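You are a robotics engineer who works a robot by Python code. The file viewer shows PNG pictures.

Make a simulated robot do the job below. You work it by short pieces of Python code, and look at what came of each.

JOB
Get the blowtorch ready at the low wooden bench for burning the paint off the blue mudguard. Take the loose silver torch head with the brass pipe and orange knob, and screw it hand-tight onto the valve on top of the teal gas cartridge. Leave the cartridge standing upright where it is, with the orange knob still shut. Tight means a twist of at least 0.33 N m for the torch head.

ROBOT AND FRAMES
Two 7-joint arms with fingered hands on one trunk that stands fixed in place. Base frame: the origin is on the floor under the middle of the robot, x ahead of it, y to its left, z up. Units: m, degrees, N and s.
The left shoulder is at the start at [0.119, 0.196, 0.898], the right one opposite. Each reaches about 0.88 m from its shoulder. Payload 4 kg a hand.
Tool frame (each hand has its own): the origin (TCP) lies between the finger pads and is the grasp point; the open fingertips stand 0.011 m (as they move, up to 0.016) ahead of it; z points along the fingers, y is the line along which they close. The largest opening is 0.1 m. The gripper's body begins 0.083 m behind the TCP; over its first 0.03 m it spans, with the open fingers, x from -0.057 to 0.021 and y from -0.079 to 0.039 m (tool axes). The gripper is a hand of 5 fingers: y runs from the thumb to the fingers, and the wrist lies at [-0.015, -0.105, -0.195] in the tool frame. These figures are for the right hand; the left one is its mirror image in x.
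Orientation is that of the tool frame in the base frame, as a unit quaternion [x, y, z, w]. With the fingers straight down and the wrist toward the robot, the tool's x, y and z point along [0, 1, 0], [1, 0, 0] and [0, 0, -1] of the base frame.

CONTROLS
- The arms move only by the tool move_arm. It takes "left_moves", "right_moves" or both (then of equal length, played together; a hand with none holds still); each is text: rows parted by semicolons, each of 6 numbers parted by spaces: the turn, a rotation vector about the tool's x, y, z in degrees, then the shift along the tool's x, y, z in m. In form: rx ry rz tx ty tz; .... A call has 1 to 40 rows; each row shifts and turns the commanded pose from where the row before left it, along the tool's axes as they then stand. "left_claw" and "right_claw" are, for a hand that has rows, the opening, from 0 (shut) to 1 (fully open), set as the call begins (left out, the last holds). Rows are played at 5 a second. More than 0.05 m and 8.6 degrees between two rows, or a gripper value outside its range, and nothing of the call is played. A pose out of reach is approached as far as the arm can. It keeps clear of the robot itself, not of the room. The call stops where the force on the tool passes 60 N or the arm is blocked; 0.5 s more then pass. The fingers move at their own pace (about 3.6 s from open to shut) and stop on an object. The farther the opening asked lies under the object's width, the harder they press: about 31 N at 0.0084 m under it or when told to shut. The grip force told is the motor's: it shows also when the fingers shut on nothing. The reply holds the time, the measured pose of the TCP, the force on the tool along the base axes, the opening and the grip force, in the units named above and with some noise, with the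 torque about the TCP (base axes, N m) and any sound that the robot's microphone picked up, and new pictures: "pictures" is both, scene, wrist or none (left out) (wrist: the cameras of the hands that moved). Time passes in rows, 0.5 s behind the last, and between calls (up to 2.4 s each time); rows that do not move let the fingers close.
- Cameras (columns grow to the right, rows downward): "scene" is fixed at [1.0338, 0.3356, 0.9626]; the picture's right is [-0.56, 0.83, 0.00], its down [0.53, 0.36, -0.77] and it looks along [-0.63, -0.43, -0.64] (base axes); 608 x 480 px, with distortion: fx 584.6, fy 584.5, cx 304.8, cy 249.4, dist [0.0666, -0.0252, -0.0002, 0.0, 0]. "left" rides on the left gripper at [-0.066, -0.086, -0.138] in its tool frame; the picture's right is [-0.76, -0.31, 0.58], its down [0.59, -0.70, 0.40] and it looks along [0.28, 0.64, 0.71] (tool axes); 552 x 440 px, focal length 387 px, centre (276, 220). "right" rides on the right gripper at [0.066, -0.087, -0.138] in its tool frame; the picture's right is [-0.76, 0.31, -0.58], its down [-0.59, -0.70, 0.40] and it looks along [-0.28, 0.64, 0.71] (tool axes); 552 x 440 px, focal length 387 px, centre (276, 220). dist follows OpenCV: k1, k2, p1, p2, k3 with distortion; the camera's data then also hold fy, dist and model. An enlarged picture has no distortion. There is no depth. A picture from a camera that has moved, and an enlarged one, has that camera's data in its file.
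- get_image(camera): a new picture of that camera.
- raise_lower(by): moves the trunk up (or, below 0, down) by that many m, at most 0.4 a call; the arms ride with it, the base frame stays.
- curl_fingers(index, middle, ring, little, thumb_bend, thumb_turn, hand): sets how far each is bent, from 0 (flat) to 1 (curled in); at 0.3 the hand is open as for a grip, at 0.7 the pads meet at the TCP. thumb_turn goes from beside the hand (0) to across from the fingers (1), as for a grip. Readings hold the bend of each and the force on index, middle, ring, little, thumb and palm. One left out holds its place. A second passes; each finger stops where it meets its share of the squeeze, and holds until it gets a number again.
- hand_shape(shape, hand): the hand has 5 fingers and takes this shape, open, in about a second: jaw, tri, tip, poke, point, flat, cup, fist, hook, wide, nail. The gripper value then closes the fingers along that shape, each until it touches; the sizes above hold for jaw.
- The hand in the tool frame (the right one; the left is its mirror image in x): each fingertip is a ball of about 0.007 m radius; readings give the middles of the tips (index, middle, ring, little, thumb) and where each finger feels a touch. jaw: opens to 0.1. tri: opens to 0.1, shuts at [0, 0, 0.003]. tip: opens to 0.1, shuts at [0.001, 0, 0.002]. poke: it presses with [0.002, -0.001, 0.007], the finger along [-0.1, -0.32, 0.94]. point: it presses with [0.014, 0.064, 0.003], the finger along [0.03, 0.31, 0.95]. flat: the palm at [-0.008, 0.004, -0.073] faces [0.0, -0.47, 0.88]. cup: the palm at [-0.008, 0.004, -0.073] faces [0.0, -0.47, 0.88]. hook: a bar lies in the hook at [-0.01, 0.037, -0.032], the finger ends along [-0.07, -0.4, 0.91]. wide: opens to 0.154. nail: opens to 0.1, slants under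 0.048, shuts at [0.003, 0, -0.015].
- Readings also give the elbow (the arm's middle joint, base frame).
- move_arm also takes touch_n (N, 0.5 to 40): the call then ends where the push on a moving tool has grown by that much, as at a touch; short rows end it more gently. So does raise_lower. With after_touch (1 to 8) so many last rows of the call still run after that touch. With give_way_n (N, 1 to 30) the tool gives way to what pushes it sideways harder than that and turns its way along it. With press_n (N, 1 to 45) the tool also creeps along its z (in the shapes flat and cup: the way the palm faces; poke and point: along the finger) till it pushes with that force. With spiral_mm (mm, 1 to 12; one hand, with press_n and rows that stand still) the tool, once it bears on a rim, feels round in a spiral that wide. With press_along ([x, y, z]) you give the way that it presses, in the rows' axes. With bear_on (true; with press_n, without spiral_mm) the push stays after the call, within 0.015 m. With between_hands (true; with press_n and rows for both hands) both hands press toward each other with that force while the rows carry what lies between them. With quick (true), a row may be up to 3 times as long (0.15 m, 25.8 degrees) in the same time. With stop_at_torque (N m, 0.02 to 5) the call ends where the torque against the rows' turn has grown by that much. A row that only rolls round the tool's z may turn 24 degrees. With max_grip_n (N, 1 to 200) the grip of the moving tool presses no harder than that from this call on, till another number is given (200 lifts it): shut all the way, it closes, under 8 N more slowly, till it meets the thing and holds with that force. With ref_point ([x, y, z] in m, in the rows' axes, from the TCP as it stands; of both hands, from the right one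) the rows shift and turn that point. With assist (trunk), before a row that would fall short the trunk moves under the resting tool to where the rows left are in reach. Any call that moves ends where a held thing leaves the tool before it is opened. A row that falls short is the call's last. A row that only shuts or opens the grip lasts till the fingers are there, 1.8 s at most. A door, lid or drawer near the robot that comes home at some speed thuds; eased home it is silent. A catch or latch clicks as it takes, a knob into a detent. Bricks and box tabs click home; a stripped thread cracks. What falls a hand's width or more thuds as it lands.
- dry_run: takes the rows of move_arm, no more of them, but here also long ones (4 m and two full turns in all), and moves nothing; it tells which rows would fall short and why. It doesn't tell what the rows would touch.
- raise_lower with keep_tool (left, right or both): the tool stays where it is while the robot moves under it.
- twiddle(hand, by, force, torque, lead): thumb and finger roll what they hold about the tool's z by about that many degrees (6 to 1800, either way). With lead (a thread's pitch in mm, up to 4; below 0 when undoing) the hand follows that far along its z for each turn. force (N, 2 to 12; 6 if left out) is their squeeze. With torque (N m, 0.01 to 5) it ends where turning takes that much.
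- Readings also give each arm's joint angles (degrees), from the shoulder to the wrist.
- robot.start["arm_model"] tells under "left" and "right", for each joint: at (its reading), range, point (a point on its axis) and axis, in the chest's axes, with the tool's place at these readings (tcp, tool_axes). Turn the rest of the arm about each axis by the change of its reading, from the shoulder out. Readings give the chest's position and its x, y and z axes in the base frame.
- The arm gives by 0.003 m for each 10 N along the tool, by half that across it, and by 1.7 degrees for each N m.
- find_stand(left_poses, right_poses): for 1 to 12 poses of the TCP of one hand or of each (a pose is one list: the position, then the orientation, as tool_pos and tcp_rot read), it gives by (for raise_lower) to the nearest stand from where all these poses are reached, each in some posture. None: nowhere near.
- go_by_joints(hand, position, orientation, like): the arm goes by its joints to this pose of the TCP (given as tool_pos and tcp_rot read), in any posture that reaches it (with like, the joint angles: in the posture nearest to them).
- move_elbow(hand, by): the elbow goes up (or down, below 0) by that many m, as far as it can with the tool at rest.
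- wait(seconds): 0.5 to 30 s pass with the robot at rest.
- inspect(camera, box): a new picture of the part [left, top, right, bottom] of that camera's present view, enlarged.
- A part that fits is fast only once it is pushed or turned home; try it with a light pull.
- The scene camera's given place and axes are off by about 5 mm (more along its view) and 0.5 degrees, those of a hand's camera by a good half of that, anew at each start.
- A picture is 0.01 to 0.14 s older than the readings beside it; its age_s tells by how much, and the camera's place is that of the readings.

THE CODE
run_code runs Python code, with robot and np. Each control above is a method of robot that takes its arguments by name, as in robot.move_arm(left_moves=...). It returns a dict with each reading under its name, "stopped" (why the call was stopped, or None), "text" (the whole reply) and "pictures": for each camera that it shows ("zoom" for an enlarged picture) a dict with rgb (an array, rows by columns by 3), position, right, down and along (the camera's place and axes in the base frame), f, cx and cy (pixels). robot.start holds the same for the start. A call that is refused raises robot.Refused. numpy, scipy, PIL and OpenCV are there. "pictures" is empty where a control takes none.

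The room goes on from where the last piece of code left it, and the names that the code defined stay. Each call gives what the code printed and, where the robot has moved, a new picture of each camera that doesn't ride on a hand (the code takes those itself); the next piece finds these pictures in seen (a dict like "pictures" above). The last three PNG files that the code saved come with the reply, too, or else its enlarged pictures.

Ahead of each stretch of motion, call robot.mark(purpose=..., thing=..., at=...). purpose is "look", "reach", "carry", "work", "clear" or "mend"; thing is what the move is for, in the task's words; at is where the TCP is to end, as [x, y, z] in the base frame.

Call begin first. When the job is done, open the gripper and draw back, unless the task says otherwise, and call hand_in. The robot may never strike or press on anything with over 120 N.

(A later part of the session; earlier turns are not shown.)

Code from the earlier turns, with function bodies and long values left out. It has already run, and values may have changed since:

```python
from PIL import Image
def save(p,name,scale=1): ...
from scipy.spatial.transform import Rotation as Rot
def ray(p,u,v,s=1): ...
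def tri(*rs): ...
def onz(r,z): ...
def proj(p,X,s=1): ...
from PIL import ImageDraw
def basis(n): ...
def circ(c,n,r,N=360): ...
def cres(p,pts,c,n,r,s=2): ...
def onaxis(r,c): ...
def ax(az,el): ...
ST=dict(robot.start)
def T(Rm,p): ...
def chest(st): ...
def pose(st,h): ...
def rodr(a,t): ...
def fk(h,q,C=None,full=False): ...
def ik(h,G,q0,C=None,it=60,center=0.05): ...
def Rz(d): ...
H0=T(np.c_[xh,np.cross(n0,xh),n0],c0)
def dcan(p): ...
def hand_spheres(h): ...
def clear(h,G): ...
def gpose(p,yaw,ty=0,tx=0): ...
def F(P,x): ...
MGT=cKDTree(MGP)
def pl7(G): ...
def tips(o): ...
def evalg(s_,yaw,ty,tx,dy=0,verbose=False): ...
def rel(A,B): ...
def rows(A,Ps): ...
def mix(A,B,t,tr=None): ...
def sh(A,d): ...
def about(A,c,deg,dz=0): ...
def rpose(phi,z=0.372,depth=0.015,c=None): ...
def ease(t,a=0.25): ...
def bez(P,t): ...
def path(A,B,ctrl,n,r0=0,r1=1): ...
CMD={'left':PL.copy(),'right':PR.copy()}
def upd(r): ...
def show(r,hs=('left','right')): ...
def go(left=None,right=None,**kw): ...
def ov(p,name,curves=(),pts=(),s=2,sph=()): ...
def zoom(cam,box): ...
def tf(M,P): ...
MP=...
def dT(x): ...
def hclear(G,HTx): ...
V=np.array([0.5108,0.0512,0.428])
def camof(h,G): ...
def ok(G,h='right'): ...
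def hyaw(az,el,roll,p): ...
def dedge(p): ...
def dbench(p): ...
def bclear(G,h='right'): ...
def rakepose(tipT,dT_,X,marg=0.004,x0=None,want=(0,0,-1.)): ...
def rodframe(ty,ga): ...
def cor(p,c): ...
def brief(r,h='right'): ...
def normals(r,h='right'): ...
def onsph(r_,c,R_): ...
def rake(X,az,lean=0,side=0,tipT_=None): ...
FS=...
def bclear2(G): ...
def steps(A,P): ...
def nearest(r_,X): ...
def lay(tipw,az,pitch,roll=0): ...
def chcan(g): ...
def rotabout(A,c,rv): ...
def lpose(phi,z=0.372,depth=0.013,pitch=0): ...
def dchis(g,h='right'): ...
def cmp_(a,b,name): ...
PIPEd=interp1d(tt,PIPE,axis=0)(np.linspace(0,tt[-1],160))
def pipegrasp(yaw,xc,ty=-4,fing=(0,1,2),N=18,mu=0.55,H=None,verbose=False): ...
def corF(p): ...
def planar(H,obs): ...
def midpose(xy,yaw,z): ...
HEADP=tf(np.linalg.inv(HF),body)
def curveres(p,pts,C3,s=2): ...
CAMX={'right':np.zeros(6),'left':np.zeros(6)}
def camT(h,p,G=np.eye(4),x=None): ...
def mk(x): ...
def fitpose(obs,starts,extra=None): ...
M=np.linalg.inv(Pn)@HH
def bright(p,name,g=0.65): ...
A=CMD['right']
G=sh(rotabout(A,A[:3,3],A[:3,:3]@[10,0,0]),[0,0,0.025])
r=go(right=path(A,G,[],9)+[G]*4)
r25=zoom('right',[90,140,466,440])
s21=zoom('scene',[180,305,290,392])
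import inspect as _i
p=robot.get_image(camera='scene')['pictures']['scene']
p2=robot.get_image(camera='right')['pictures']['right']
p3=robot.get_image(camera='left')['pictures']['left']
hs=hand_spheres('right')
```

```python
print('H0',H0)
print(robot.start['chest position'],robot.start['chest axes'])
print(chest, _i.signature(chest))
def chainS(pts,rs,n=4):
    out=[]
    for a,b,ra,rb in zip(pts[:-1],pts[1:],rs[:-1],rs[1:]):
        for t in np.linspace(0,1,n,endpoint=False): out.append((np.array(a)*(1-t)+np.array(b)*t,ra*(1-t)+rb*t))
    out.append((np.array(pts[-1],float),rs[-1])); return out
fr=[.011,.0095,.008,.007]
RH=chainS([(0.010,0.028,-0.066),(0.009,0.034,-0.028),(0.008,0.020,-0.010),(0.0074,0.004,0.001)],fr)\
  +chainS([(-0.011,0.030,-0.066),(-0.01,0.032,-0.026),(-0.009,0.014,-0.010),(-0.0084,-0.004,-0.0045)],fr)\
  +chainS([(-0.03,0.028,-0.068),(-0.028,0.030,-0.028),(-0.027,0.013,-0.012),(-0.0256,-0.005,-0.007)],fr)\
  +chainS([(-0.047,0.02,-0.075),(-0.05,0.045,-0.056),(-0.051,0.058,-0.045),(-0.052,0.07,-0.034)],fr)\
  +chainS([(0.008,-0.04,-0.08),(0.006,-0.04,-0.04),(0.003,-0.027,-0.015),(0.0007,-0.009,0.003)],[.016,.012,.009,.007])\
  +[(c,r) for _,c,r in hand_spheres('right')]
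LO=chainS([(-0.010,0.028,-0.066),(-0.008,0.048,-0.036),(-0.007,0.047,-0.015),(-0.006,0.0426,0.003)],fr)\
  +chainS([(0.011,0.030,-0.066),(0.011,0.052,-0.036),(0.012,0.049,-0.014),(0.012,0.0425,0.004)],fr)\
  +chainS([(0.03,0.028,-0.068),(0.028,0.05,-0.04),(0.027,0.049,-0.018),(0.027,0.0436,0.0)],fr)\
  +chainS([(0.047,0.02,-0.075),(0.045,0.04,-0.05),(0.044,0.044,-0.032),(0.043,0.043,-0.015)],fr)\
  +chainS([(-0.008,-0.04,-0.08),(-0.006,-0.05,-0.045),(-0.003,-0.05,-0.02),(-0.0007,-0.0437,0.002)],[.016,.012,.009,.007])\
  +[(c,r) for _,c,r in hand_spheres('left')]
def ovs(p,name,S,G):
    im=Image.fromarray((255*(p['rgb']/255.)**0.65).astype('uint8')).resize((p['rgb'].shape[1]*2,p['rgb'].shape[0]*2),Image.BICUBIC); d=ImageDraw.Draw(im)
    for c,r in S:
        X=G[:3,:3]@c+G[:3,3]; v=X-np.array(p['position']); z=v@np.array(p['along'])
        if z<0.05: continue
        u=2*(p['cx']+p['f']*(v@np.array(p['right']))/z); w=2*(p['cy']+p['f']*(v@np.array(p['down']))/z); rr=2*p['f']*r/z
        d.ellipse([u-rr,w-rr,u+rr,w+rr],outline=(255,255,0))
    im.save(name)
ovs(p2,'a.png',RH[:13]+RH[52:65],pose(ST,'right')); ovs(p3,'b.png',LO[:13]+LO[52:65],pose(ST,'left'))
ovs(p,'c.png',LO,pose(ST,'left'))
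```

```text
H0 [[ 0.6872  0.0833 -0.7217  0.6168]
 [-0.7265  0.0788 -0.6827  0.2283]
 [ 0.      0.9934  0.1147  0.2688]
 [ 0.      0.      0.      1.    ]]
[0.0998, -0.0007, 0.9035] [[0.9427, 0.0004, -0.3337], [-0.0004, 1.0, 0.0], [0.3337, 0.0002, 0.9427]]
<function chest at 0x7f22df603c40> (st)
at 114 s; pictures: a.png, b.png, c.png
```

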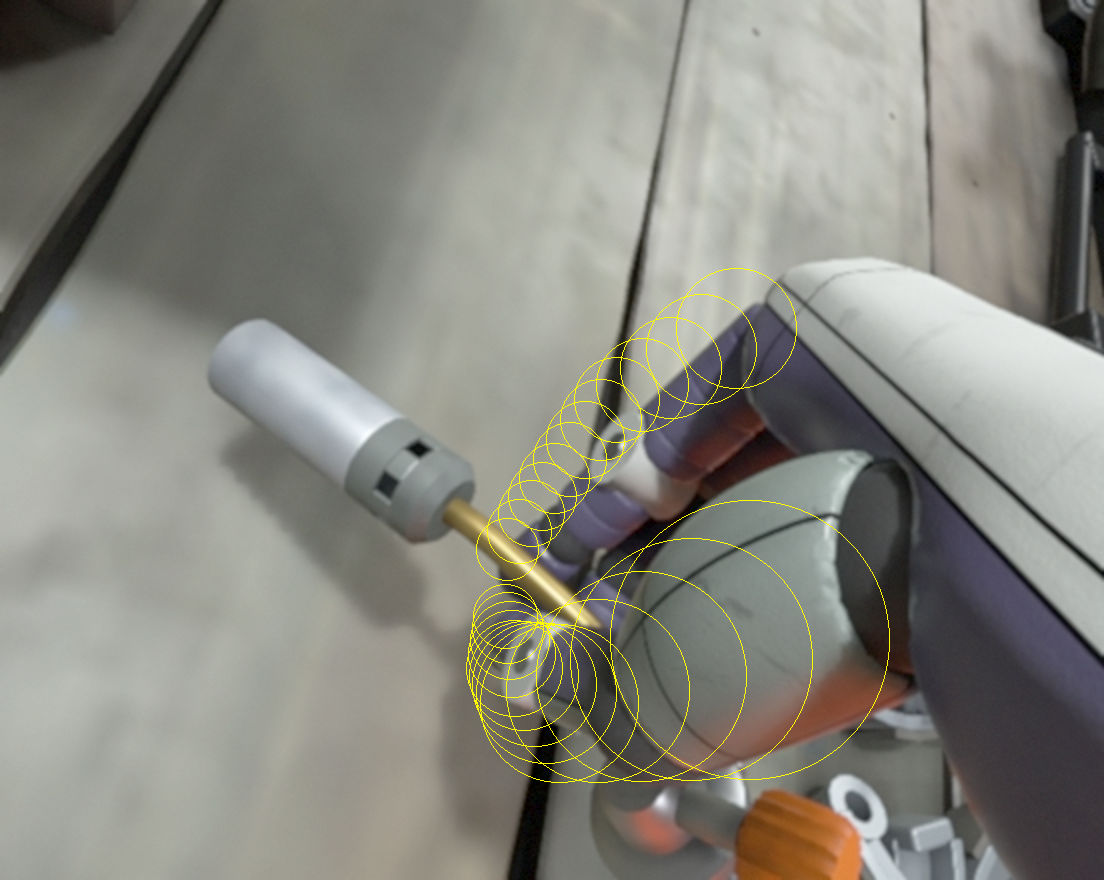

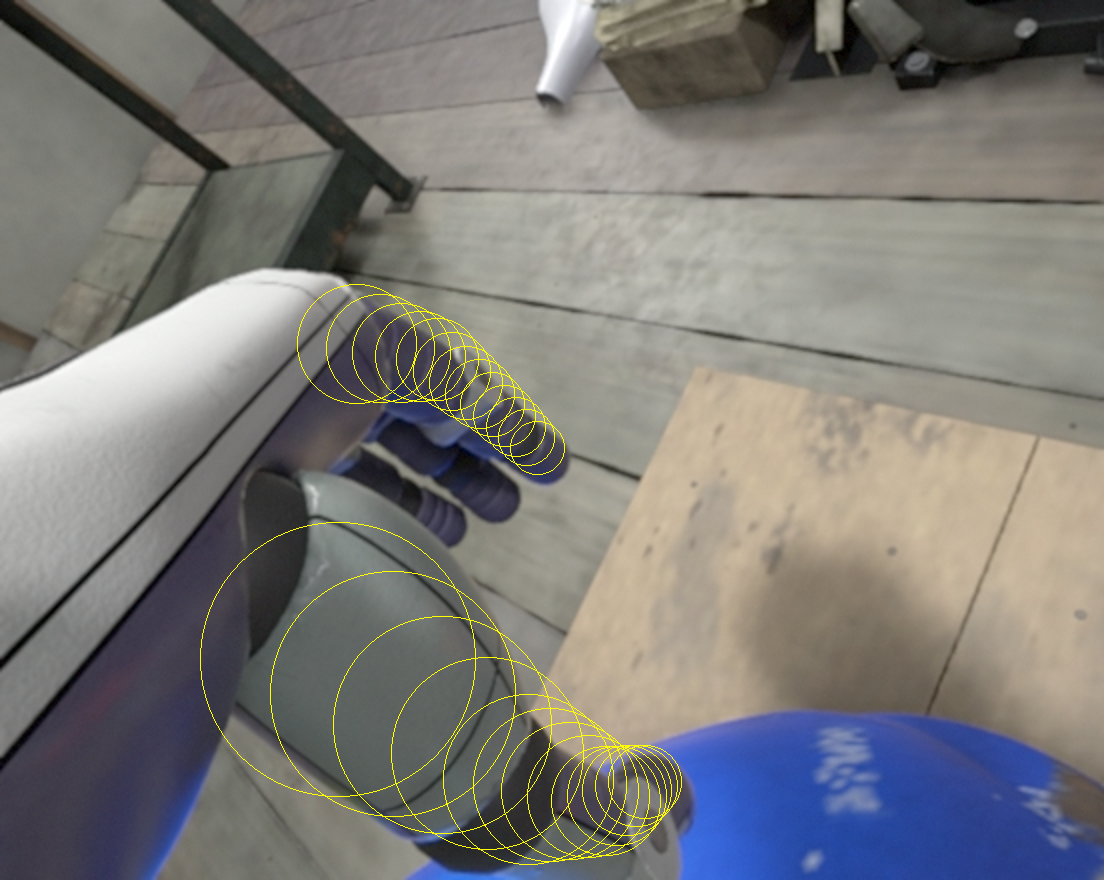

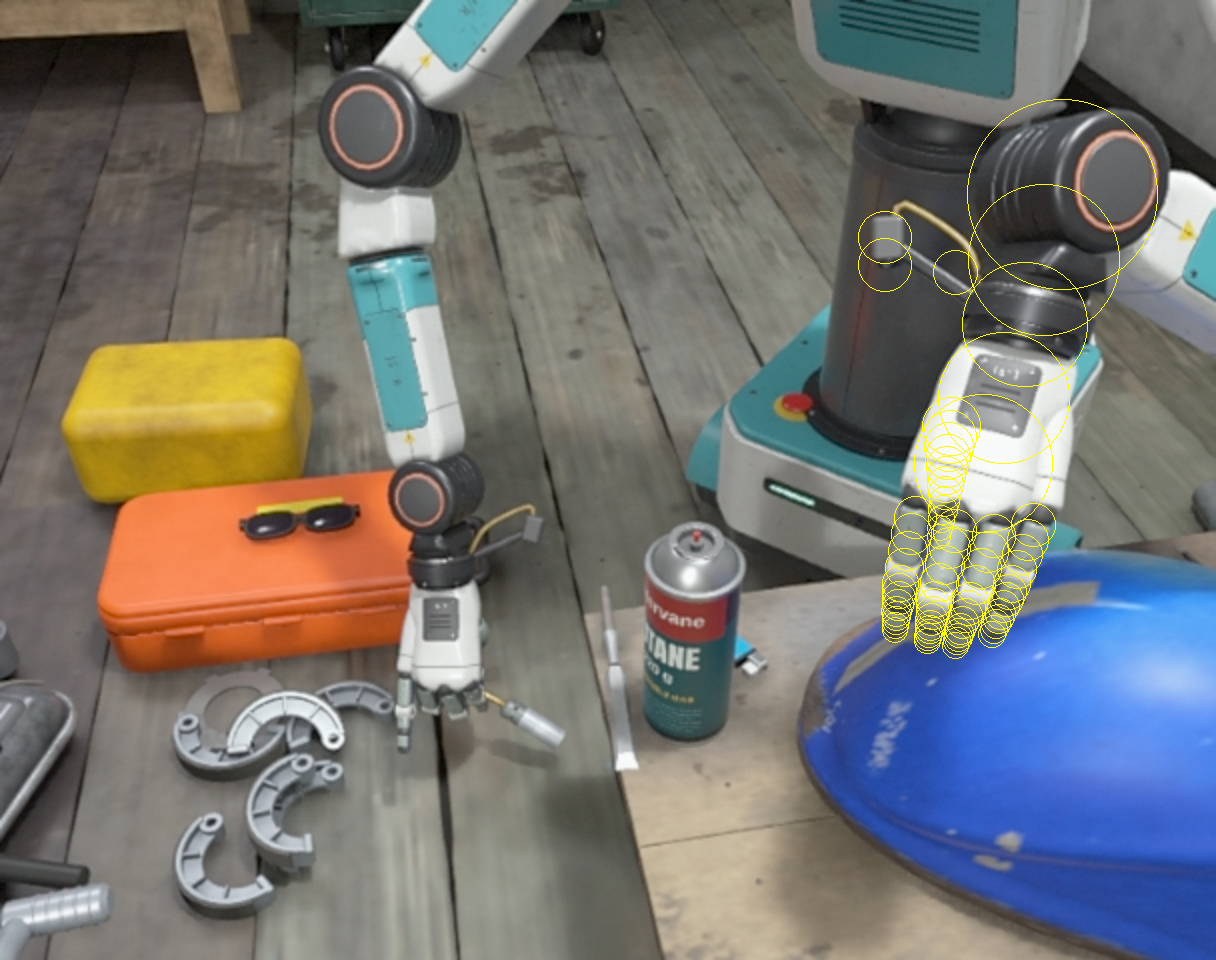

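```python
C0=chest(robot.start); Cn=chest(ST)
bb=MP['tip']-MP['root']; bb/=np.linalg.norm(bb); nn=-(np.array([0,0,1.])-bb[2]*bb); nn/=np.linalg.norm(nn)
Fh=np.column_stack([bb,np.cross(nn,bb),nn])
def MLf(rho,root=(-0.018,0.012,-0.050)):
    c,s=np.cos(np.radians(rho)),np.sin(np.radians(rho))
    n=np.array([0,s,c]); b=np.array([1.,0,0]); Ft=np.column_stack([b,np.cross(n,b),n])
    Rm=Ft@Fh.T; X=np.eye(4); X[:3,:3]=Rm; X[:3,3]=np.array(root)-Rm@MP['root']; return X
def SW(S,G): return np.array([G[:3,:3]@c+G[:3,3] for c,r in S]),np.array([r for c,r in S])
def hh(GL_,GR_,SL=LO,SR=RH):
    a,ra=SW(SL,GL_); b,rb=SW(SR,GR_); D=np.linalg.norm(a[:,None]-b[None],axis=2)-ra[:,None]-rb[None]
    i,j=np.unravel_index(D.argmin(),D.shape); return round(D.min(),4),i,j,round(D[65:].min(),4),round(D[:,65:].min(),4)
for rho in [-10,0,10,20,30,37,45,55]:
    GL_=M@np.linalg.inv(MLf(rho))
    print(rho,hh(GL_,np.eye(4)),[hh(GL_@T(np.eye(3),-d*np.array([0,0,1.])) if False else sh(GL_,-d*GL_[:3,2]),np.eye(4))[0] for d in (0.02,0.04,0.06,0.08)], 'wrist',tf(GL_,np.array([0.015,-0.105,-0.195])))
qL=np.array(ST['left_joint angles'])
print(ik('left',CMD['left'],qL,Cn))
def Hup(psi,dz=0):
    X=np.eye(4); X[:3,:3]=Rot.from_euler('z',psi,degrees=True).as_matrix(); X[:3,3]=np.array(V)+[0,0,dz]; return X
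for rho in [15,37,55]:
  for nm,C in (('low',Cn),('orig',C0)):
    print('rho',rho,nm)
    out={}
    for dirn in (1,-1):
        q=np.array([60,45,-40,115,30,-90,20.])
        for psi in np.arange(90,90+dirn*200,dirn*10):
            q,e=ik('left',Hup(psi)@np.linalg.inv(MLf(rho,(-0.018,0.007,-0.056))),q,C)[:2]
            out[psi]=(q.copy(),e)
    for psi in sorted(out):
        if psi%30==0: print(psi,out[psi][0].round(0),np.round(out[psi][1],4))
```

```text
-10 (np.float64(0.0108), np.int64(2), np.int64(7), np.float64(0.0318), np.float64(0.0433)) [np.float64(0.0131), np.float64(0.0154), np.float64(0.0185), np.float64(0.028)] wrist [[ 0.1448 -0.1399 -0.0425]]
0 (np.float64(0.0098), np.int64(2), np.int64(7), np.float64(0.0317), np.float64(0.0417)) [np.float64(0.0124), np.float64(0.0148), np.float64(0.017), np.float64(0.0181)] wrist [[ 0.1531 -0.1219 -0.0683]]
10 (np.float64(0.0095), np.int64(2), np.int64(8), np.float64(0.0241), np.float64(0.0241)) [np.float64(0.0116), np.float64(0.0007), np.float64(-0.0054), np.float64(-0.0006)] wrist [[ 0.1585 -0.0999 -0.0915]]
20 (np.float64(-0.0014), np.int64(66), np.int64(65), np.float64(-0.0014), np.float64(-0.0014)) [np.float64(-0.0146), np.float64(-0.0155), np.float64(-0.0049), np.float64(0.0097)] wrist [[ 0.1609 -0.0744 -0.1115]]
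30 (np.float64(-0.0159), np.int64(66), np.int64(65), np.float64(-0.0159), np.float64(-0.0159)) [np.float64(-0.0101), np.float64(0.0036), np.float64(0.0153), np.float64(0.0173)] wrist [[ 0.16   -0.0462 -0.1276]]
37 (np.float64(-0.0042), np.int64(66), np.int64(65), np.float64(-0.0042), np.float64(-0.0042)) [np.float64(0.0086), np.float64(0.0124), np.float64(0.0155), np.float64(0.0171)] wrist [[ 0.1576 -0.0253 -0.1363]]
45 (np.float64(0.008), np.int64(0), np.int64(8), np.float64(0.0158), np.float64(0.0158)) [np.float64(0.0097), np.float64(0.0122), np.float64(0.0164), np.float64(0.0178)] wrist [[ 0.153  -0.0007 -0.1434]]
55 (np.float64(0.0074), np.int64(0), np.int64(8), np.float64(0.0168), np.float64(0.0337)) [np.float64(0.0093), np.float64(0.0126), np.float64(0.0181), np.float64(0.019)] wrist [[ 0.1446  0.0303 -0.148 ]]
(array([ 45.0251,  50.3424, -29.6269, 140.3546,  23.9983, -97.0892,  60.4812]), np.float64(3.2552866983393495e-16))
rho 15 low
-90 [  91.   32.  -77.  106.  100.  -78. -121.] 0.0
-60 [ 90.  37. -76. 111.  89. -64. -94.] 0.0
-30 [ 92.  42. -80. 117.  69. -55. -57.] 0.0
0 [ 94.  44. -85. 123.  46. -61. -15.] 0.0
30 [100.  43. -93. 127.  34. -76.  22.] 0.0
60 [ 111.   37. -106.  128.   39.  -92.   58.] 0.0
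90 [ 109.   31. -104.  126.   51. -109.   86.] 0.0
120 [ 125.   21. -119.  121.   79. -100.  121.] 0.0
150 [ 125.   18. -119.  115.   98.  -97.  144.] 0.0
180 [ 125.   17. -119.  109.  113.  -89.  164.] 0.0
210 [ 138.    9. -136.  105.  141.  -65.  170.] 0.0019
240 [ 144.    5. -145.  104.  162.  -50.  170.] 0.0397
270 [ 144.   10. -145.  106.  162.  -37.  170.] 0.1661
rho 15 orig
-90 [  74.   26.  -76.   87.   94.  -77. -136.] 0.0
-60 [  72.   31.  -75.   92.   86.  -61. -109.] 0.0
-30 [ 72.  35. -78.  99.  68. -49. -72.] 0.0
0 [ 69.  38. -78. 105.  41. -52. -28.] 0.0
30 [ 67.  38. -77. 110.  22. -68.   6.] 0.0
60 [ 63.  34. -75. 111.  15. -90.  32.] 0.0
90 [  53.   26.  -62.  109.    6. -112.   46.] 0.0
120 [  93.   23. -110.  104.   58. -104.  109.] 0.0
150 [  99.   18. -116.   98.   82.  -99.  136.] 0.0
180 [  98.   17. -113.   92.   98.  -94.  157.] 0.0
210 [ 107.   12. -126.   87.  122.  -74.  170.] 0.0052
240 [ 118.    4. -145.   85.  158.  -52.  170.] 0.0212
270 [ 119.    8. -145.   87.  162.  -39.  170.] 0.1221
rho 37 low
-90 [  95.   38.  -83.  121.   77.  -64. -104.] 0.0
-60 [ 96.  37. -86. 122.  59. -64. -67.] 0.0
-30 [100.  35. -91. 122.  47. -72. -32.] 0.0
0 [108.  33. -99. 121.  45. -82.   1.] 0.0
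30 [ 116.   29. -107.  119.   53.  -90.   31.] 0.0
60 [ 121.   26. -113.  116.   67.  -95.   59.] 0.0
90 [ 117.   28. -107.  114.   78. -103.   84.] 0.0
120 [ 122.   27. -113.  113.   95.  -96.  111.] 0.0
150 [ 119.   30. -110.  112.  105.  -92.  137.] 0.0
180 [ 118.   32. -108.  114.  111.  -81.  162.] 0.0
210 [ 141.   21. -137.  116.  137.  -44.  170.] 0.0009
240 [ 149.   12. -145.  119.  162.  -21.  170.] 0.0522
270 [ 152.    9. -145.  124.  162.   -1.  170.] 0.208
rho 37 orig
-90 [  76.   34.  -84.  104.   74.  -57. -118.] 0.0
-60 [ 75.  33. -84. 106.  54. -56. -80.] 0.0
-30 [ 77.  32. -86. 106.  38. -63. -43.] 0.0
0 [ 82.  30. -93. 105.  33. -74.  -9.] 0.0
30 [  89.   27. -101.  103.   39.  -85.   22.] 0.0
60 [  95.   24. -108.  100.   52.  -92.   50.] 0.0
90 [  84.   26.  -93.   97.   55. -107.   70.] 0.0
120 [  97.   24. -110.   95.   82.  -95.  102.] 0.0
150 [  95.   26. -107.   95.   93.  -92.  127.] 0.0
180 [  91.   29. -102.   96.   98.  -84.  153.] 0.0
210 [ 108.   24. -126.   99.  119.  -53.  170.] 0.0087
240 [ 123.   11. -145.  102.  157.  -23.  170.] 0.038
270 [ 126.    8. -145.  107.  162.   -2.  170.] 0.1676
rho 55 low
-90 [ 95.  40. -89. 131.  49. -62. -84.] 0.0
-60 [101.  33. -95. 128.  38. -75. -48.] 0.0
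-30 [ 111.   26. -104.  123.   41.  -86.  -15.] 0.0
0 [ 119.   20. -111.  115.   55.  -92.   12.] 0.0
30 [ 123.   17. -116.  109.   71.  -96.   34.] 0.0
60 [ 124.   19. -117.  104.   86.  -98.   56.] 0.0
90 [ 118.   25. -109.  102.   96. -104.   79.] 0.0
120 [ 118.   30. -109.  104.  108.  -97.  104.] 0.0
150 [ 112.   37. -102.  109.  112.  -88.  131.] 0.0
180 [109.  43. -99. 116. 111. -73. 158.] 0.0
210 [ 141.   30. -139.  123.  132.  -27.  170.] 0.0001
240 [ 150.   16. -145.  129.  162.    4.  170.] 0.065
270 [ 152.    8. -145.  136.  162.   31.  170.] 0.2211
rho 55 orig
-90 [ 74.  37. -88. 114.  44. -52. -96.] 0.0
-60 [ 75.  31. -89. 112.  28. -65. -60.] 0.0
-30 [ 83.  25. -97. 106.  27. -79. -27.] 0.0
0 [  92.   19. -106.   99.   39.  -88.    1.] 0.0
30 [  97.   16. -111.   91.   56.  -93.   26.] 0.0
60 [ 100.   16. -114.   86.   73.  -96.   47.] 0.0
90 [  92.   21. -101.   84.   79. -105.   68.] 0.0
120 [  96.   25. -107.   86.   97.  -95.   93.] 0.0
150 [  90.   31. -100.   91.  102.  -88.  120.] 0.0
180 [ 84.  37. -93.  99. 102. -76. 147.] 0.0
210 [  88.   40. -100.  106.   98.  -53.  170.] 0.0399
240 [ 123.   16. -145.  112.  161.    2.  163.] 0.0534
270 [ 125.    9. -145.  117.  162.   28.  170.] 0.1745
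at 114 s; pictures: none, as the robot has not moved
```

```python
RHO=50
def withp(A,p):
    B=A.copy(); B[:3,3]=p; return B
GH=withp(CMD['right'],(0.45,-0.19,0.42))
def seqs(GH,rho):
    GLg=GH@M@np.linalg.inv(MLf(rho)); MLx=MLf(rho,(-0.018,0.007,-0.056))
    Ls=[sh(GLg,-0.09*GLg[:3,2]),GLg,GLg]
    Rs=[GH,GH,sh(GH,-0.08*GH[:3,2]-0.04*GH[:3,0])]
    Ls+=[Hup(160,0.06)@np.linalg.inv(MLx),Hup(160,0.03)@np.linalg.inv(MLx)]; Rs+=[rpose(80,0.372,-0.085),rpose(80,0.372,0.013)]
    for psi in range(160,-161,-20):
        Ls.append(Hup(psi)@np.linalg.inv(MLx)); Rs.append(Rs[-1])
    return Ls,Rs
Ls,Rs=seqs(GH,RHO)
print(Ls[1], tf(Ls[1],np.array([0.015,-0.105,-0.195])))
d=robot.dry_run(left_moves=rows(CMD['left'],Ls),right_moves=rows(CMD['right'],Rs)); print(d['text'])
print(rpose(80,0.372,0.013))
```

```text
[[-0.2673  0.8066 -0.5272  0.3973]
 [ 0.8476 -0.0635 -0.5269 -0.1727]
 [-0.4584 -0.5877 -0.6666  0.3867]
 [ 0.      0.      0.      1.    ]] [[ 0.4114 -0.0506  0.5715]]
left hand would fall short: row 22 (row 22: joint 7 at its end (1 is at the shoulder); short by 0.007 m and 5.0 degrees; another posture of the arm reaches the last pose; with assist the robot looks for a place from which the rows are in reach)
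left fingertips at the last pose, as now bent (base frame): [[0.439, 0.023, 0.464], [0.423, 0.018, 0.472], [0.411, 0.018, 0.481], [0.399, 0.026, 0.497], [0.48, -0.021, 0.524]]
right fingertips at the last pose, as now bent (base frame): [[0.517, 0.063, 0.379], [0.508, 0.06, 0.363], [0.507, 0.056, 0.346], [0.576, 0.017, 0.32], [0.505, 0.068, 0.373]]
[[ 0.      0.9848  0.1736  0.5131]
 [ 0.     -0.1736  0.9848  0.064 ]
 [ 1.      0.      0.      0.372 ]
 [ 0.      0.      0.      1.    ]]
at 114 s; pictures: scene
```

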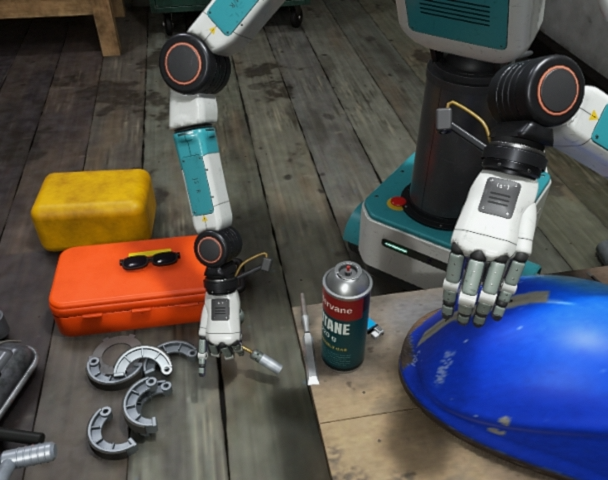

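```python
GH=withp(CMD['right'],(0.45,-0.195,0.42))
GLg=GH@M@np.linalg.inv(MLf(RHO)); GLpre=sh(GLg,-0.105*GLg[:3,2])
PR=path(CMD['right'],GH,[np.array([0.48,-0.22,0.17]),np.array([0.45,-0.22,0.33])],24)+[GH]*3
PL=[CMD['left']]*7+path(CMD['left'],GLpre,[np.array([0.53,0.12,0.54]),GLpre[:3,3]-0.10*GLpre[:3,2]],20)
print(len(PR),len(PL),steps(CMD['right'],PR),steps(CMD['left'],PL))
che=np.array([0.438,-0.078,0.258])
for a,b in zip(PL,PR):
    hp=tf(b@M,HEADP); sa,ra=SW(LO,a)
    print(b[:3,3],a[:3,3],'hh',hh(a,b)[0],'chis',np.linalg.norm(hp-che,axis=1).min().round(3),'can',min(dcan(c)-r for c,r in zip(sa,ra)).round(3),'mud',(MGT.query(sa)[0]-ra).min().round(3),'L-head',(np.linalg.norm(sa[:,None]-hp[None],axis=2)-ra[:,None]).min().round(3))
print(robot.dry_run(left_moves=rows(CMD['left'],PL),right_moves=rows(CMD['right'],PR))['text'])
```

```text
27 27 0.0 3.2
[ 0.4839 -0.2028  0.0699] [0.5299 0.2096 0.4988] hh 0.4534 chis 0.202 can 0.14 mud 0.109 L-head 0.54
[ 0.4838 -0.2035  0.0742] [0.5299 0.2096 0.4988] hh 0.4518 chis 0.199 can 0.14 mud 0.109 L-head 0.537
[ 0.4834 -0.2047  0.0815] [0.5299 0.2096 0.4988] hh 0.449 chis 0.193 can 0.14 mud 0.109 L-head 0.532
[ 0.4827 -0.2062  0.092 ] [0.5299 0.2096 0.4988] hh 0.4451 chis 0.184 can 0.14 mud 0.109 L-head 0.525
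[ 0.4817 -0.2079  0.1059] [0.5299 0.2096 0.4988] hh 0.4401 chis 0.172 can 0.14 mud 0.109 L-head 0.515
[ 0.4801 -0.2098  0.1235] [0.5299 0.2096 0.4988] hh 0.434 chis 0.157 can 0.14 mud 0.109 L-head 0.502
[ 0.4781 -0.2115  0.1434] [0.5299 0.2096 0.4988] hh 0.4276 chis 0.14 can 0.14 mud 0.109 L-head 0.488
[ 0.4758 -0.2129  0.1639] [0.5299 0.2078 0.4996] hh 0.4196 chis 0.122 can 0.139 mud 0.111 L-head 0.474
[ 0.4734 -0.2139  0.1847] [0.5299 0.2022 0.502 ] hh 0.4084 chis 0.104 can 0.136 mud 0.115 L-head 0.458
[ 0.4708 -0.2146  0.2059] [0.5297 0.1924 0.5056] hh 0.3959 chis 0.086 can 0.13 mud 0.124 L-head 0.44
[ 0.4682 -0.2148  0.2272] [0.5291 0.1778 0.51  ] hh 0.3805 chis 0.07 can 0.122 mud 0.135 L-head 0.419
[ 0.4655 -0.2147  0.2486] [0.5279 0.1576 0.5146] hh 0.3584 chis 0.056 can 0.112 mud 0.15 L-head 0.395
[ 0.4629 -0.2142  0.2698] [0.5259 0.1335 0.5183] hh 0.3321 chis 0.048 can 0.103 mud 0.16 L-head 0.367
[ 0.4603 -0.2133  0.2908] [0.5232 0.1083 0.5205] hh 0.3043 chis 0.048 can 0.091 mud 0.17 L-head 0.338
[ 0.4579 -0.2119  0.3114] [0.5199 0.0824 0.5212] hh 0.2755 chis 0.054 can 0.08 mud 0.179 L-head 0.307
[ 0.4557 -0.2102  0.3316] [0.5158 0.056  0.5204] hh 0.2465 chis 0.063 can 0.068 mud 0.187 L-head 0.275
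[ 0.4538 -0.208   0.351 ] [0.5111 0.0298 0.5182] hh 0.2164 chis 0.075 can 0.061 mud 0.196 L-head 0.242
[ 0.4522 -0.2055  0.3698] [0.5056 0.004  0.5145] hh 0.1836 chis 0.089 can 0.054 mud 0.205 L-head 0.21
[ 0.4511 -0.2027  0.3861] [ 0.4995 -0.0208  0.5095] hh 0.1511 chis 0.102 can 0.053 mud 0.214 L-head 0.178
[ 0.4505 -0.2001  0.3989] [ 0.4926 -0.0444  0.503 ] hh 0.1197 chis 0.112 can 0.052 mud 0.223 L-head 0.15
[ 0.4502 -0.198   0.4084] [ 0.485  -0.0661  0.4951] hh 0.0916 chis 0.12 can 0.058 mud 0.231 L-head 0.124
[ 0.45   -0.1964  0.4149] [ 0.4767 -0.0857  0.4858] hh 0.0678 chis 0.126 can 0.067 mud 0.238 L-head 0.097
[ 0.45   -0.1953  0.4187] [ 0.4686 -0.1011  0.4763] hh 0.0489 chis 0.129 can 0.072 mud 0.243 L-head 0.075
[ 0.45  -0.195  0.42 ] [ 0.4618 -0.1115  0.4681] hh 0.0358 chis 0.13 can 0.074 mud 0.244 L-head 0.06
[ 0.45  -0.195  0.42 ] [ 0.4568 -0.1179  0.4619] hh 0.0276 chis 0.13 can 0.075 mud 0.244 L-head 0.049
[ 0.45  -0.195  0.42 ] [ 0.4537 -0.1213  0.458 ] hh 0.0238 chis 0.13 can 0.076 mud 0.243 L-head 0.043
[ 0.45  -0.195  0.42 ] [ 0.4526 -0.1224  0.4567] hh 0.0228 chis 0.13 can 0.076 mud 0.243 L-head 0.041
every row is in reach
left fingertips at the last pose, as now bent (base frame): [[0.487, -0.131, 0.431], [0.482, -0.117, 0.423], [0.481, -0.102, 0.418], [0.484, -0.08, 0.421], [0.418, -0.12, 0.479]]
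right fingertips at the last pose, as now bent (base frame): [[0.45, -0.188, 0.418], [0.452, -0.205, 0.424], [0.461, -0.22, 0.427], [0.542, -0.203, 0.439], [0.442, -0.2, 0.418]]
at 114 s; pictures: scene
```

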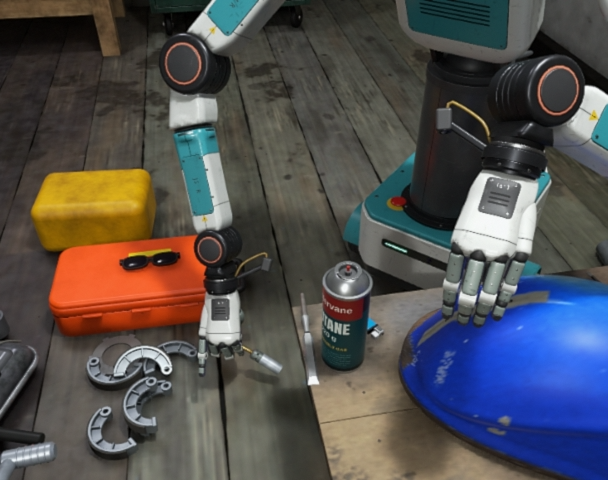

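```python
robot.mark(purpose='mend',thing='torch head',at=[float(x) for x in GH[:3,3]])
r=go(left=PL,right=PR,pictures='wrist')
print(r['stopped']); brief(r,'right'); brief(r,'left')
r26=robot.get_image(camera='right')['pictures']['right']; l26=robot.get_image(camera='left')['pictures']['left']
bright(r26,'a.png'); bright(l26,'b.png')
s26=zoom('scene',[180,130,370,280]); save(s26,'c.png',2)
```

```text
None
t 119.6 None []
   tool_pos [0.4511, -0.1949, 0.4205]
   force [-0.6, 0.5, -1.4]
   torque [0.01, -0.01, 0.02]
   bend [0.71, 0.76, 0.77, 0.04, 0.69, 1.0]
   finger forces [0.8, 0.0, 0.3, 0.0, 0.0, 0.0]
   fingertips [[0.0074, 0.0041, 0.0007], [-0.0084, -0.0042, -0.0045], [-0.0256, -0.0054, -0.0073], [-0.0517, 0.0702, -0.0343], [0.0007, -0.0093, 0.0032]]
   touch [[0.0086, 0.0017, -0.005], None, None, None, None]
t 119.6 None []
   tool_pos [0.4537, -0.1225, 0.4564]
   force [-0.1, -0.3, 1.1]
   torque [-0.01, 0.02, 0.01]
   bend [0.43, 0.42, 0.42, 0.42, 0.41, 0.99]
   finger forces [0.0, 0.0, 0.0, 0.1, 0.0, 0.1]
   fingertips [[-0.0059, 0.0426, 0.0033], [0.0121, 0.0425, 0.0041], [0.0268, 0.0436, 0.0001], [0.0432, 0.0433, -0.0149], [-0.0007, -0.0437, 0.002]]
at 120 s; pictures: scene, a.png, b.png, c.png
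```

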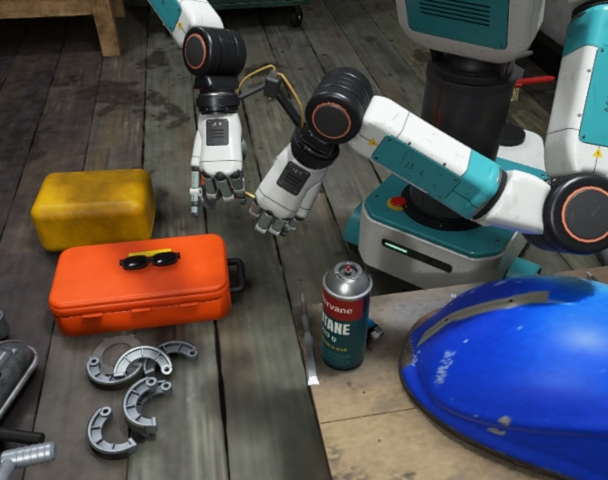

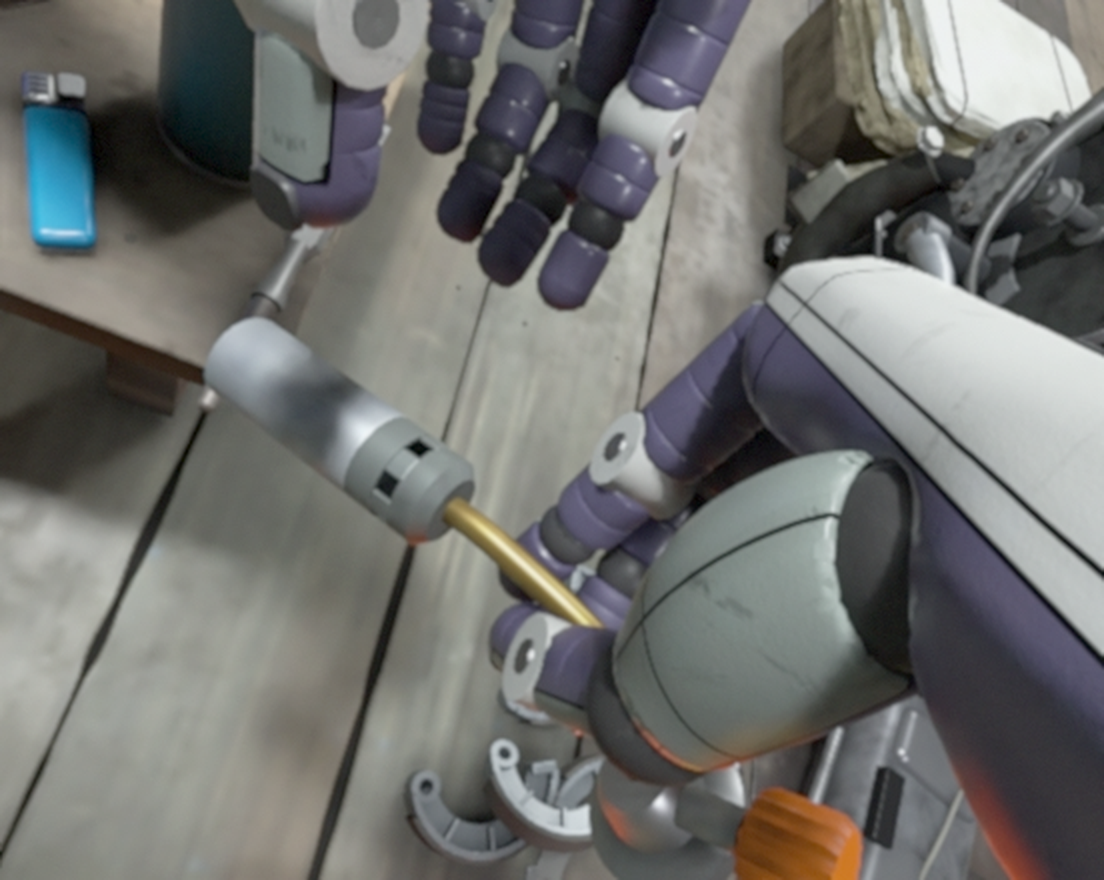

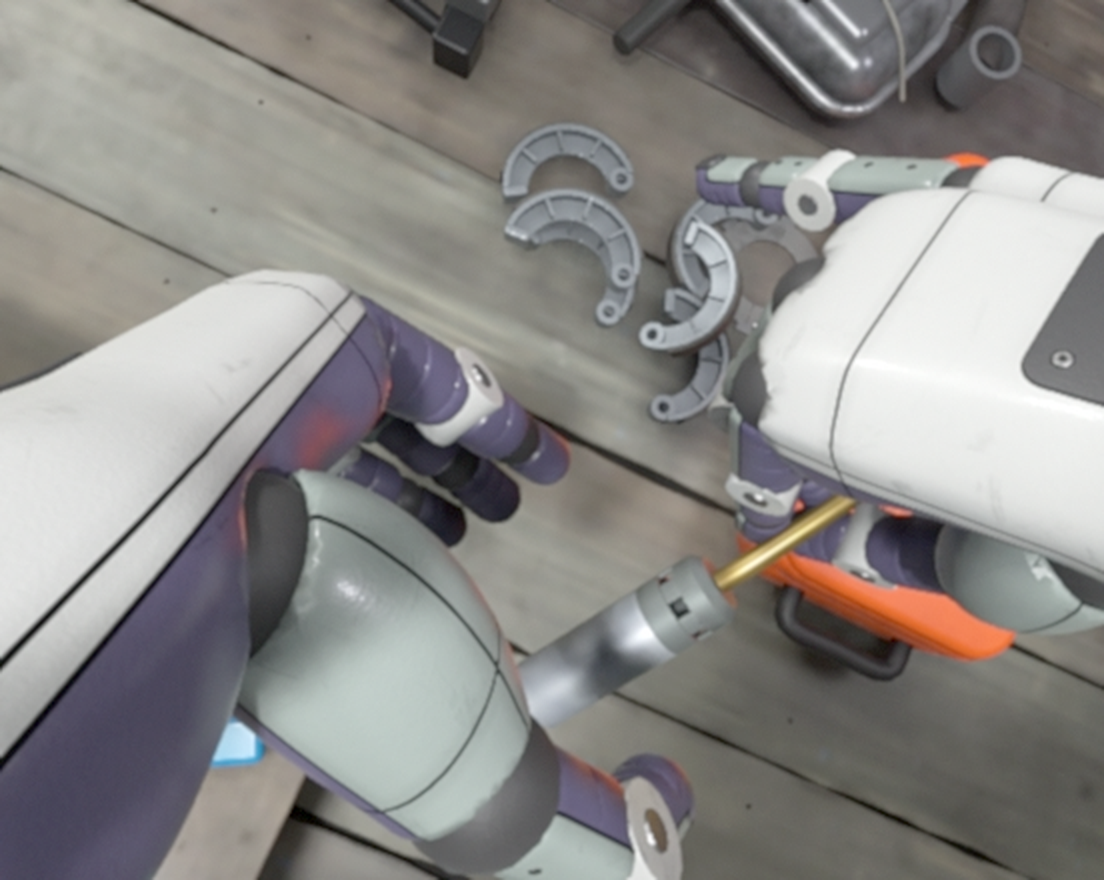

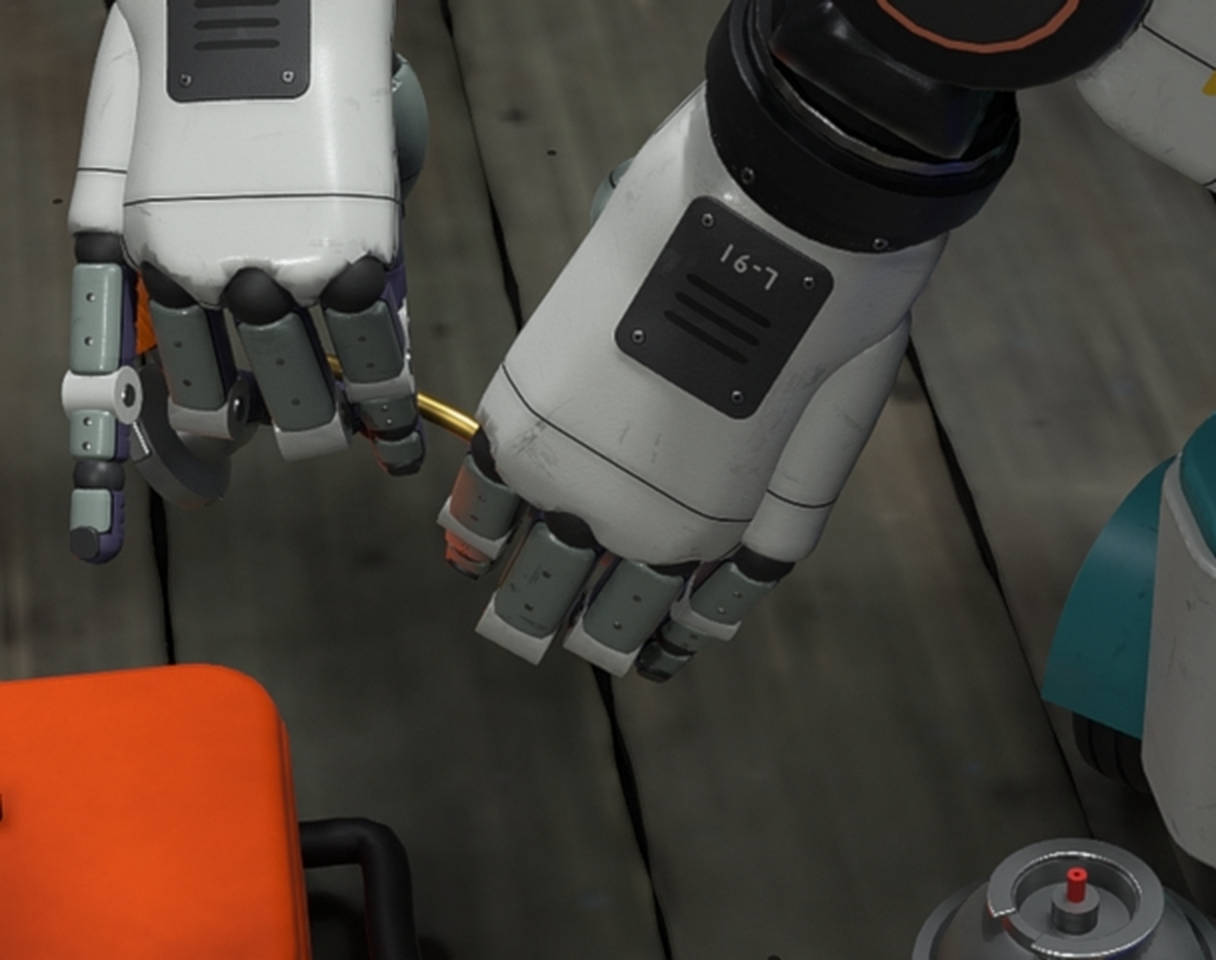

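```python
GRm=pose(ST,'right'); GLm=pose(ST,'left')
rc=camT('right',r26,GRm)
def hcurves(H):
    cs=[]
    for t,rad in ((0,0.006),(0.005,0.011),(0.02,0.011),(0.065,0.011)):
        cs.append(tf(H,circ(MP['root']+bb*t,bb,rad)))
    cs.append(tf(H,PIPEd))
    cs.append(tf(H,circ(np.zeros(3),np.array([0,0,1.]),0.0194))); cs.append(tf(H,circ(np.array([0,0,.007]),np.array([0,0,1.]),0.0194)))
    return cs
Hw=GRm@M
tipsL=tf(GLm,np.array(ST['left_fingertips'])); tipsR=tf(GRm,np.array(ST['right_fingertips']))
rc2=dict(rc); rc2['rgb']=r26['rgb']
ov(rc2,'a.png',hcurves(Hw),sph=[(t,0.007) for t in tipsL])
ov(l26,'b.png',hcurves(Hw),sph=[(t,0.007) for t in list(tipsL)+list(tipsR)])
print(CAMX)
```

```text
{'right': array([ 0.0066, -0.0078, -0.0095, -0.0016, -0.0025, -0.0006]), 'left': array([0., 0., 0., 0., 0., 0.])}
at 120 s; pictures: a.png, b.png
```

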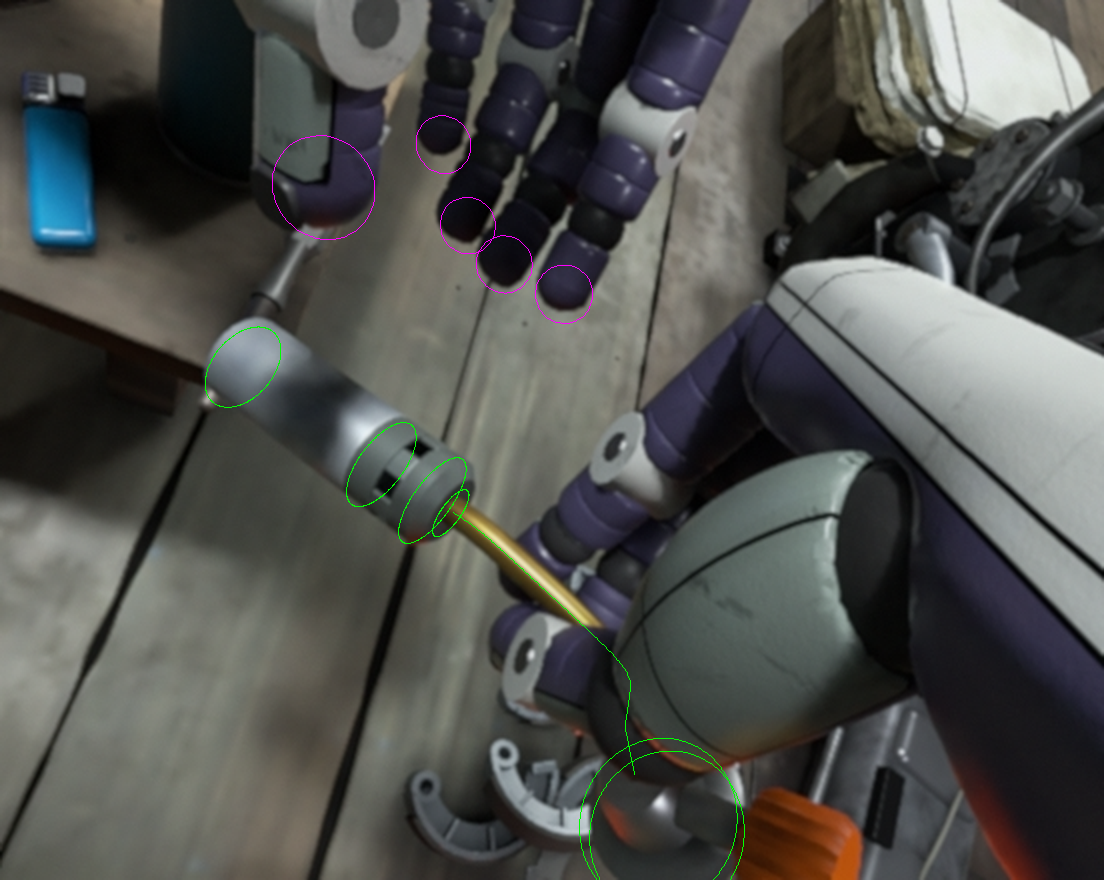

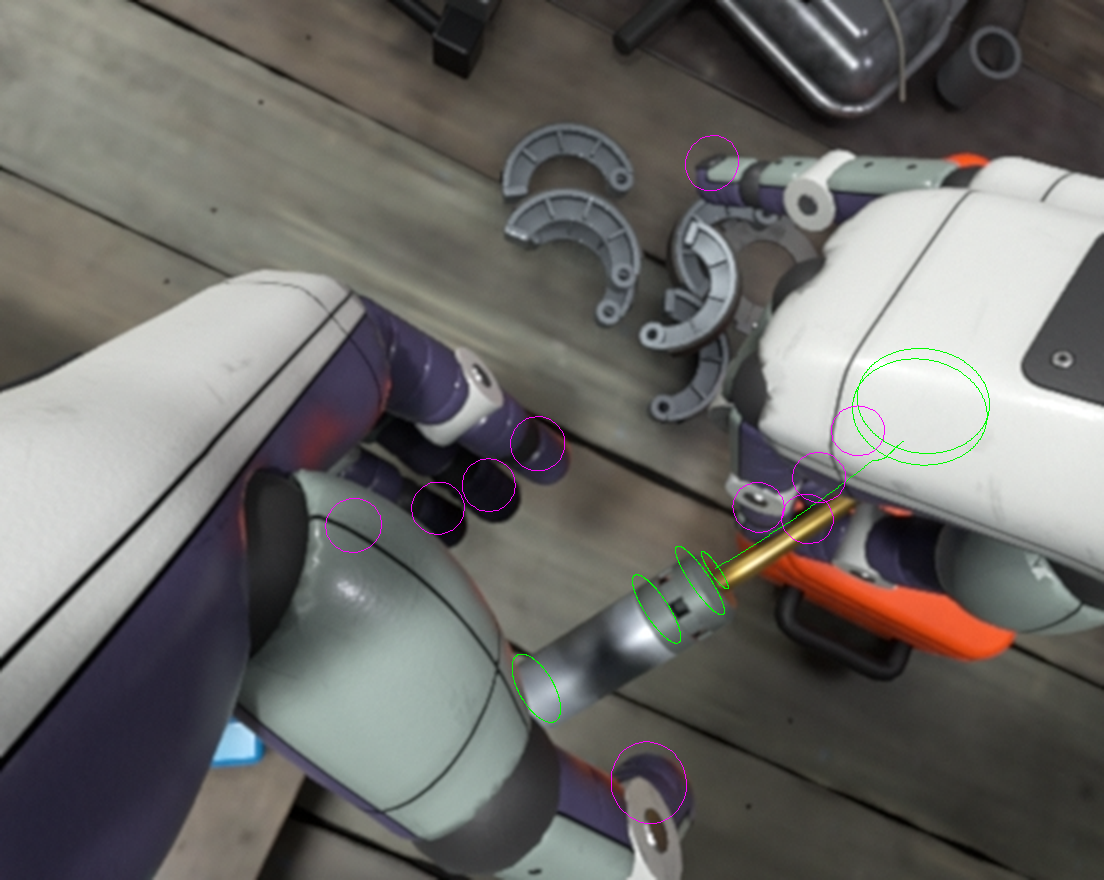

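```python
GLg=GRm@M@np.linalg.inv(MLf(RHO,(-0.017,0.009,-0.054)))
print(hh(GLg,GRm))
PL=path(CMD['left'],GLg,[],9); print(steps(CMD['left'],PL))
robot.mark(purpose='reach',thing='torch head',at=[float(x) for x in GLg[:3,3]])
r=go(left=PL,pictures='none'); brief(r,'left'); brief(r,'right')
r27=robot.get_image(camera='right')['pictures']['right']; l27=robot.get_image(camera='left')['pictures']['left']
bright(r27,'a.png'); bright(l27,'b.png')
```

```text
(np.float64(0.0063), np.int64(0), np.int64(8), np.float64(0.0156), np.float64(0.028))
0.0
t 122.0 None []
   tool_pos [0.3988, -0.1791, 0.3818]
   force [0.8, -0.4, 0.5]
   torque [-0.02, 0.03, 0.02]
   bend [0.43, 0.42, 0.42, 0.42, 0.41, 0.99]
   finger forces [0.0, 0.0, 0.0, 0.1, 0.0, 0.0]
   fingertips [[-0.0059, 0.0426, 0.0033], [0.0121, 0.0425, 0.0041], [0.0268, 0.0436, 0.0001], [0.0432, 0.0433, -0.0149], [-0.0007, -0.0437, 0.002]]
t 122.0 None []
   tool_pos [0.4511, -0.195, 0.4205]
   force [-0.9, -0.3, 0.3]
   torque [0.02, -0.02, 0.07]
   bend [0.71, 0.77, 0.77, 0.04, 0.69, 1.0]
   finger forces [0.8, 0.0, 0.7, 0.1, 0.1, 0.0]
   fingertips [[0.0074, 0.0041, 0.0007], [-0.0102, -0.0033, -0.0037], [-0.0244, -0.0058, -0.0076], [-0.0517, 0.0702, -0.0343], [0.0007, -0.0093, 0.0032]]
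   touch [[0.0099, 0.0012, -0.0068], None, [-0.023, -0.0106, -0.0082], None, None]
at 122 s; pictures: scene, a.png, b.png
```

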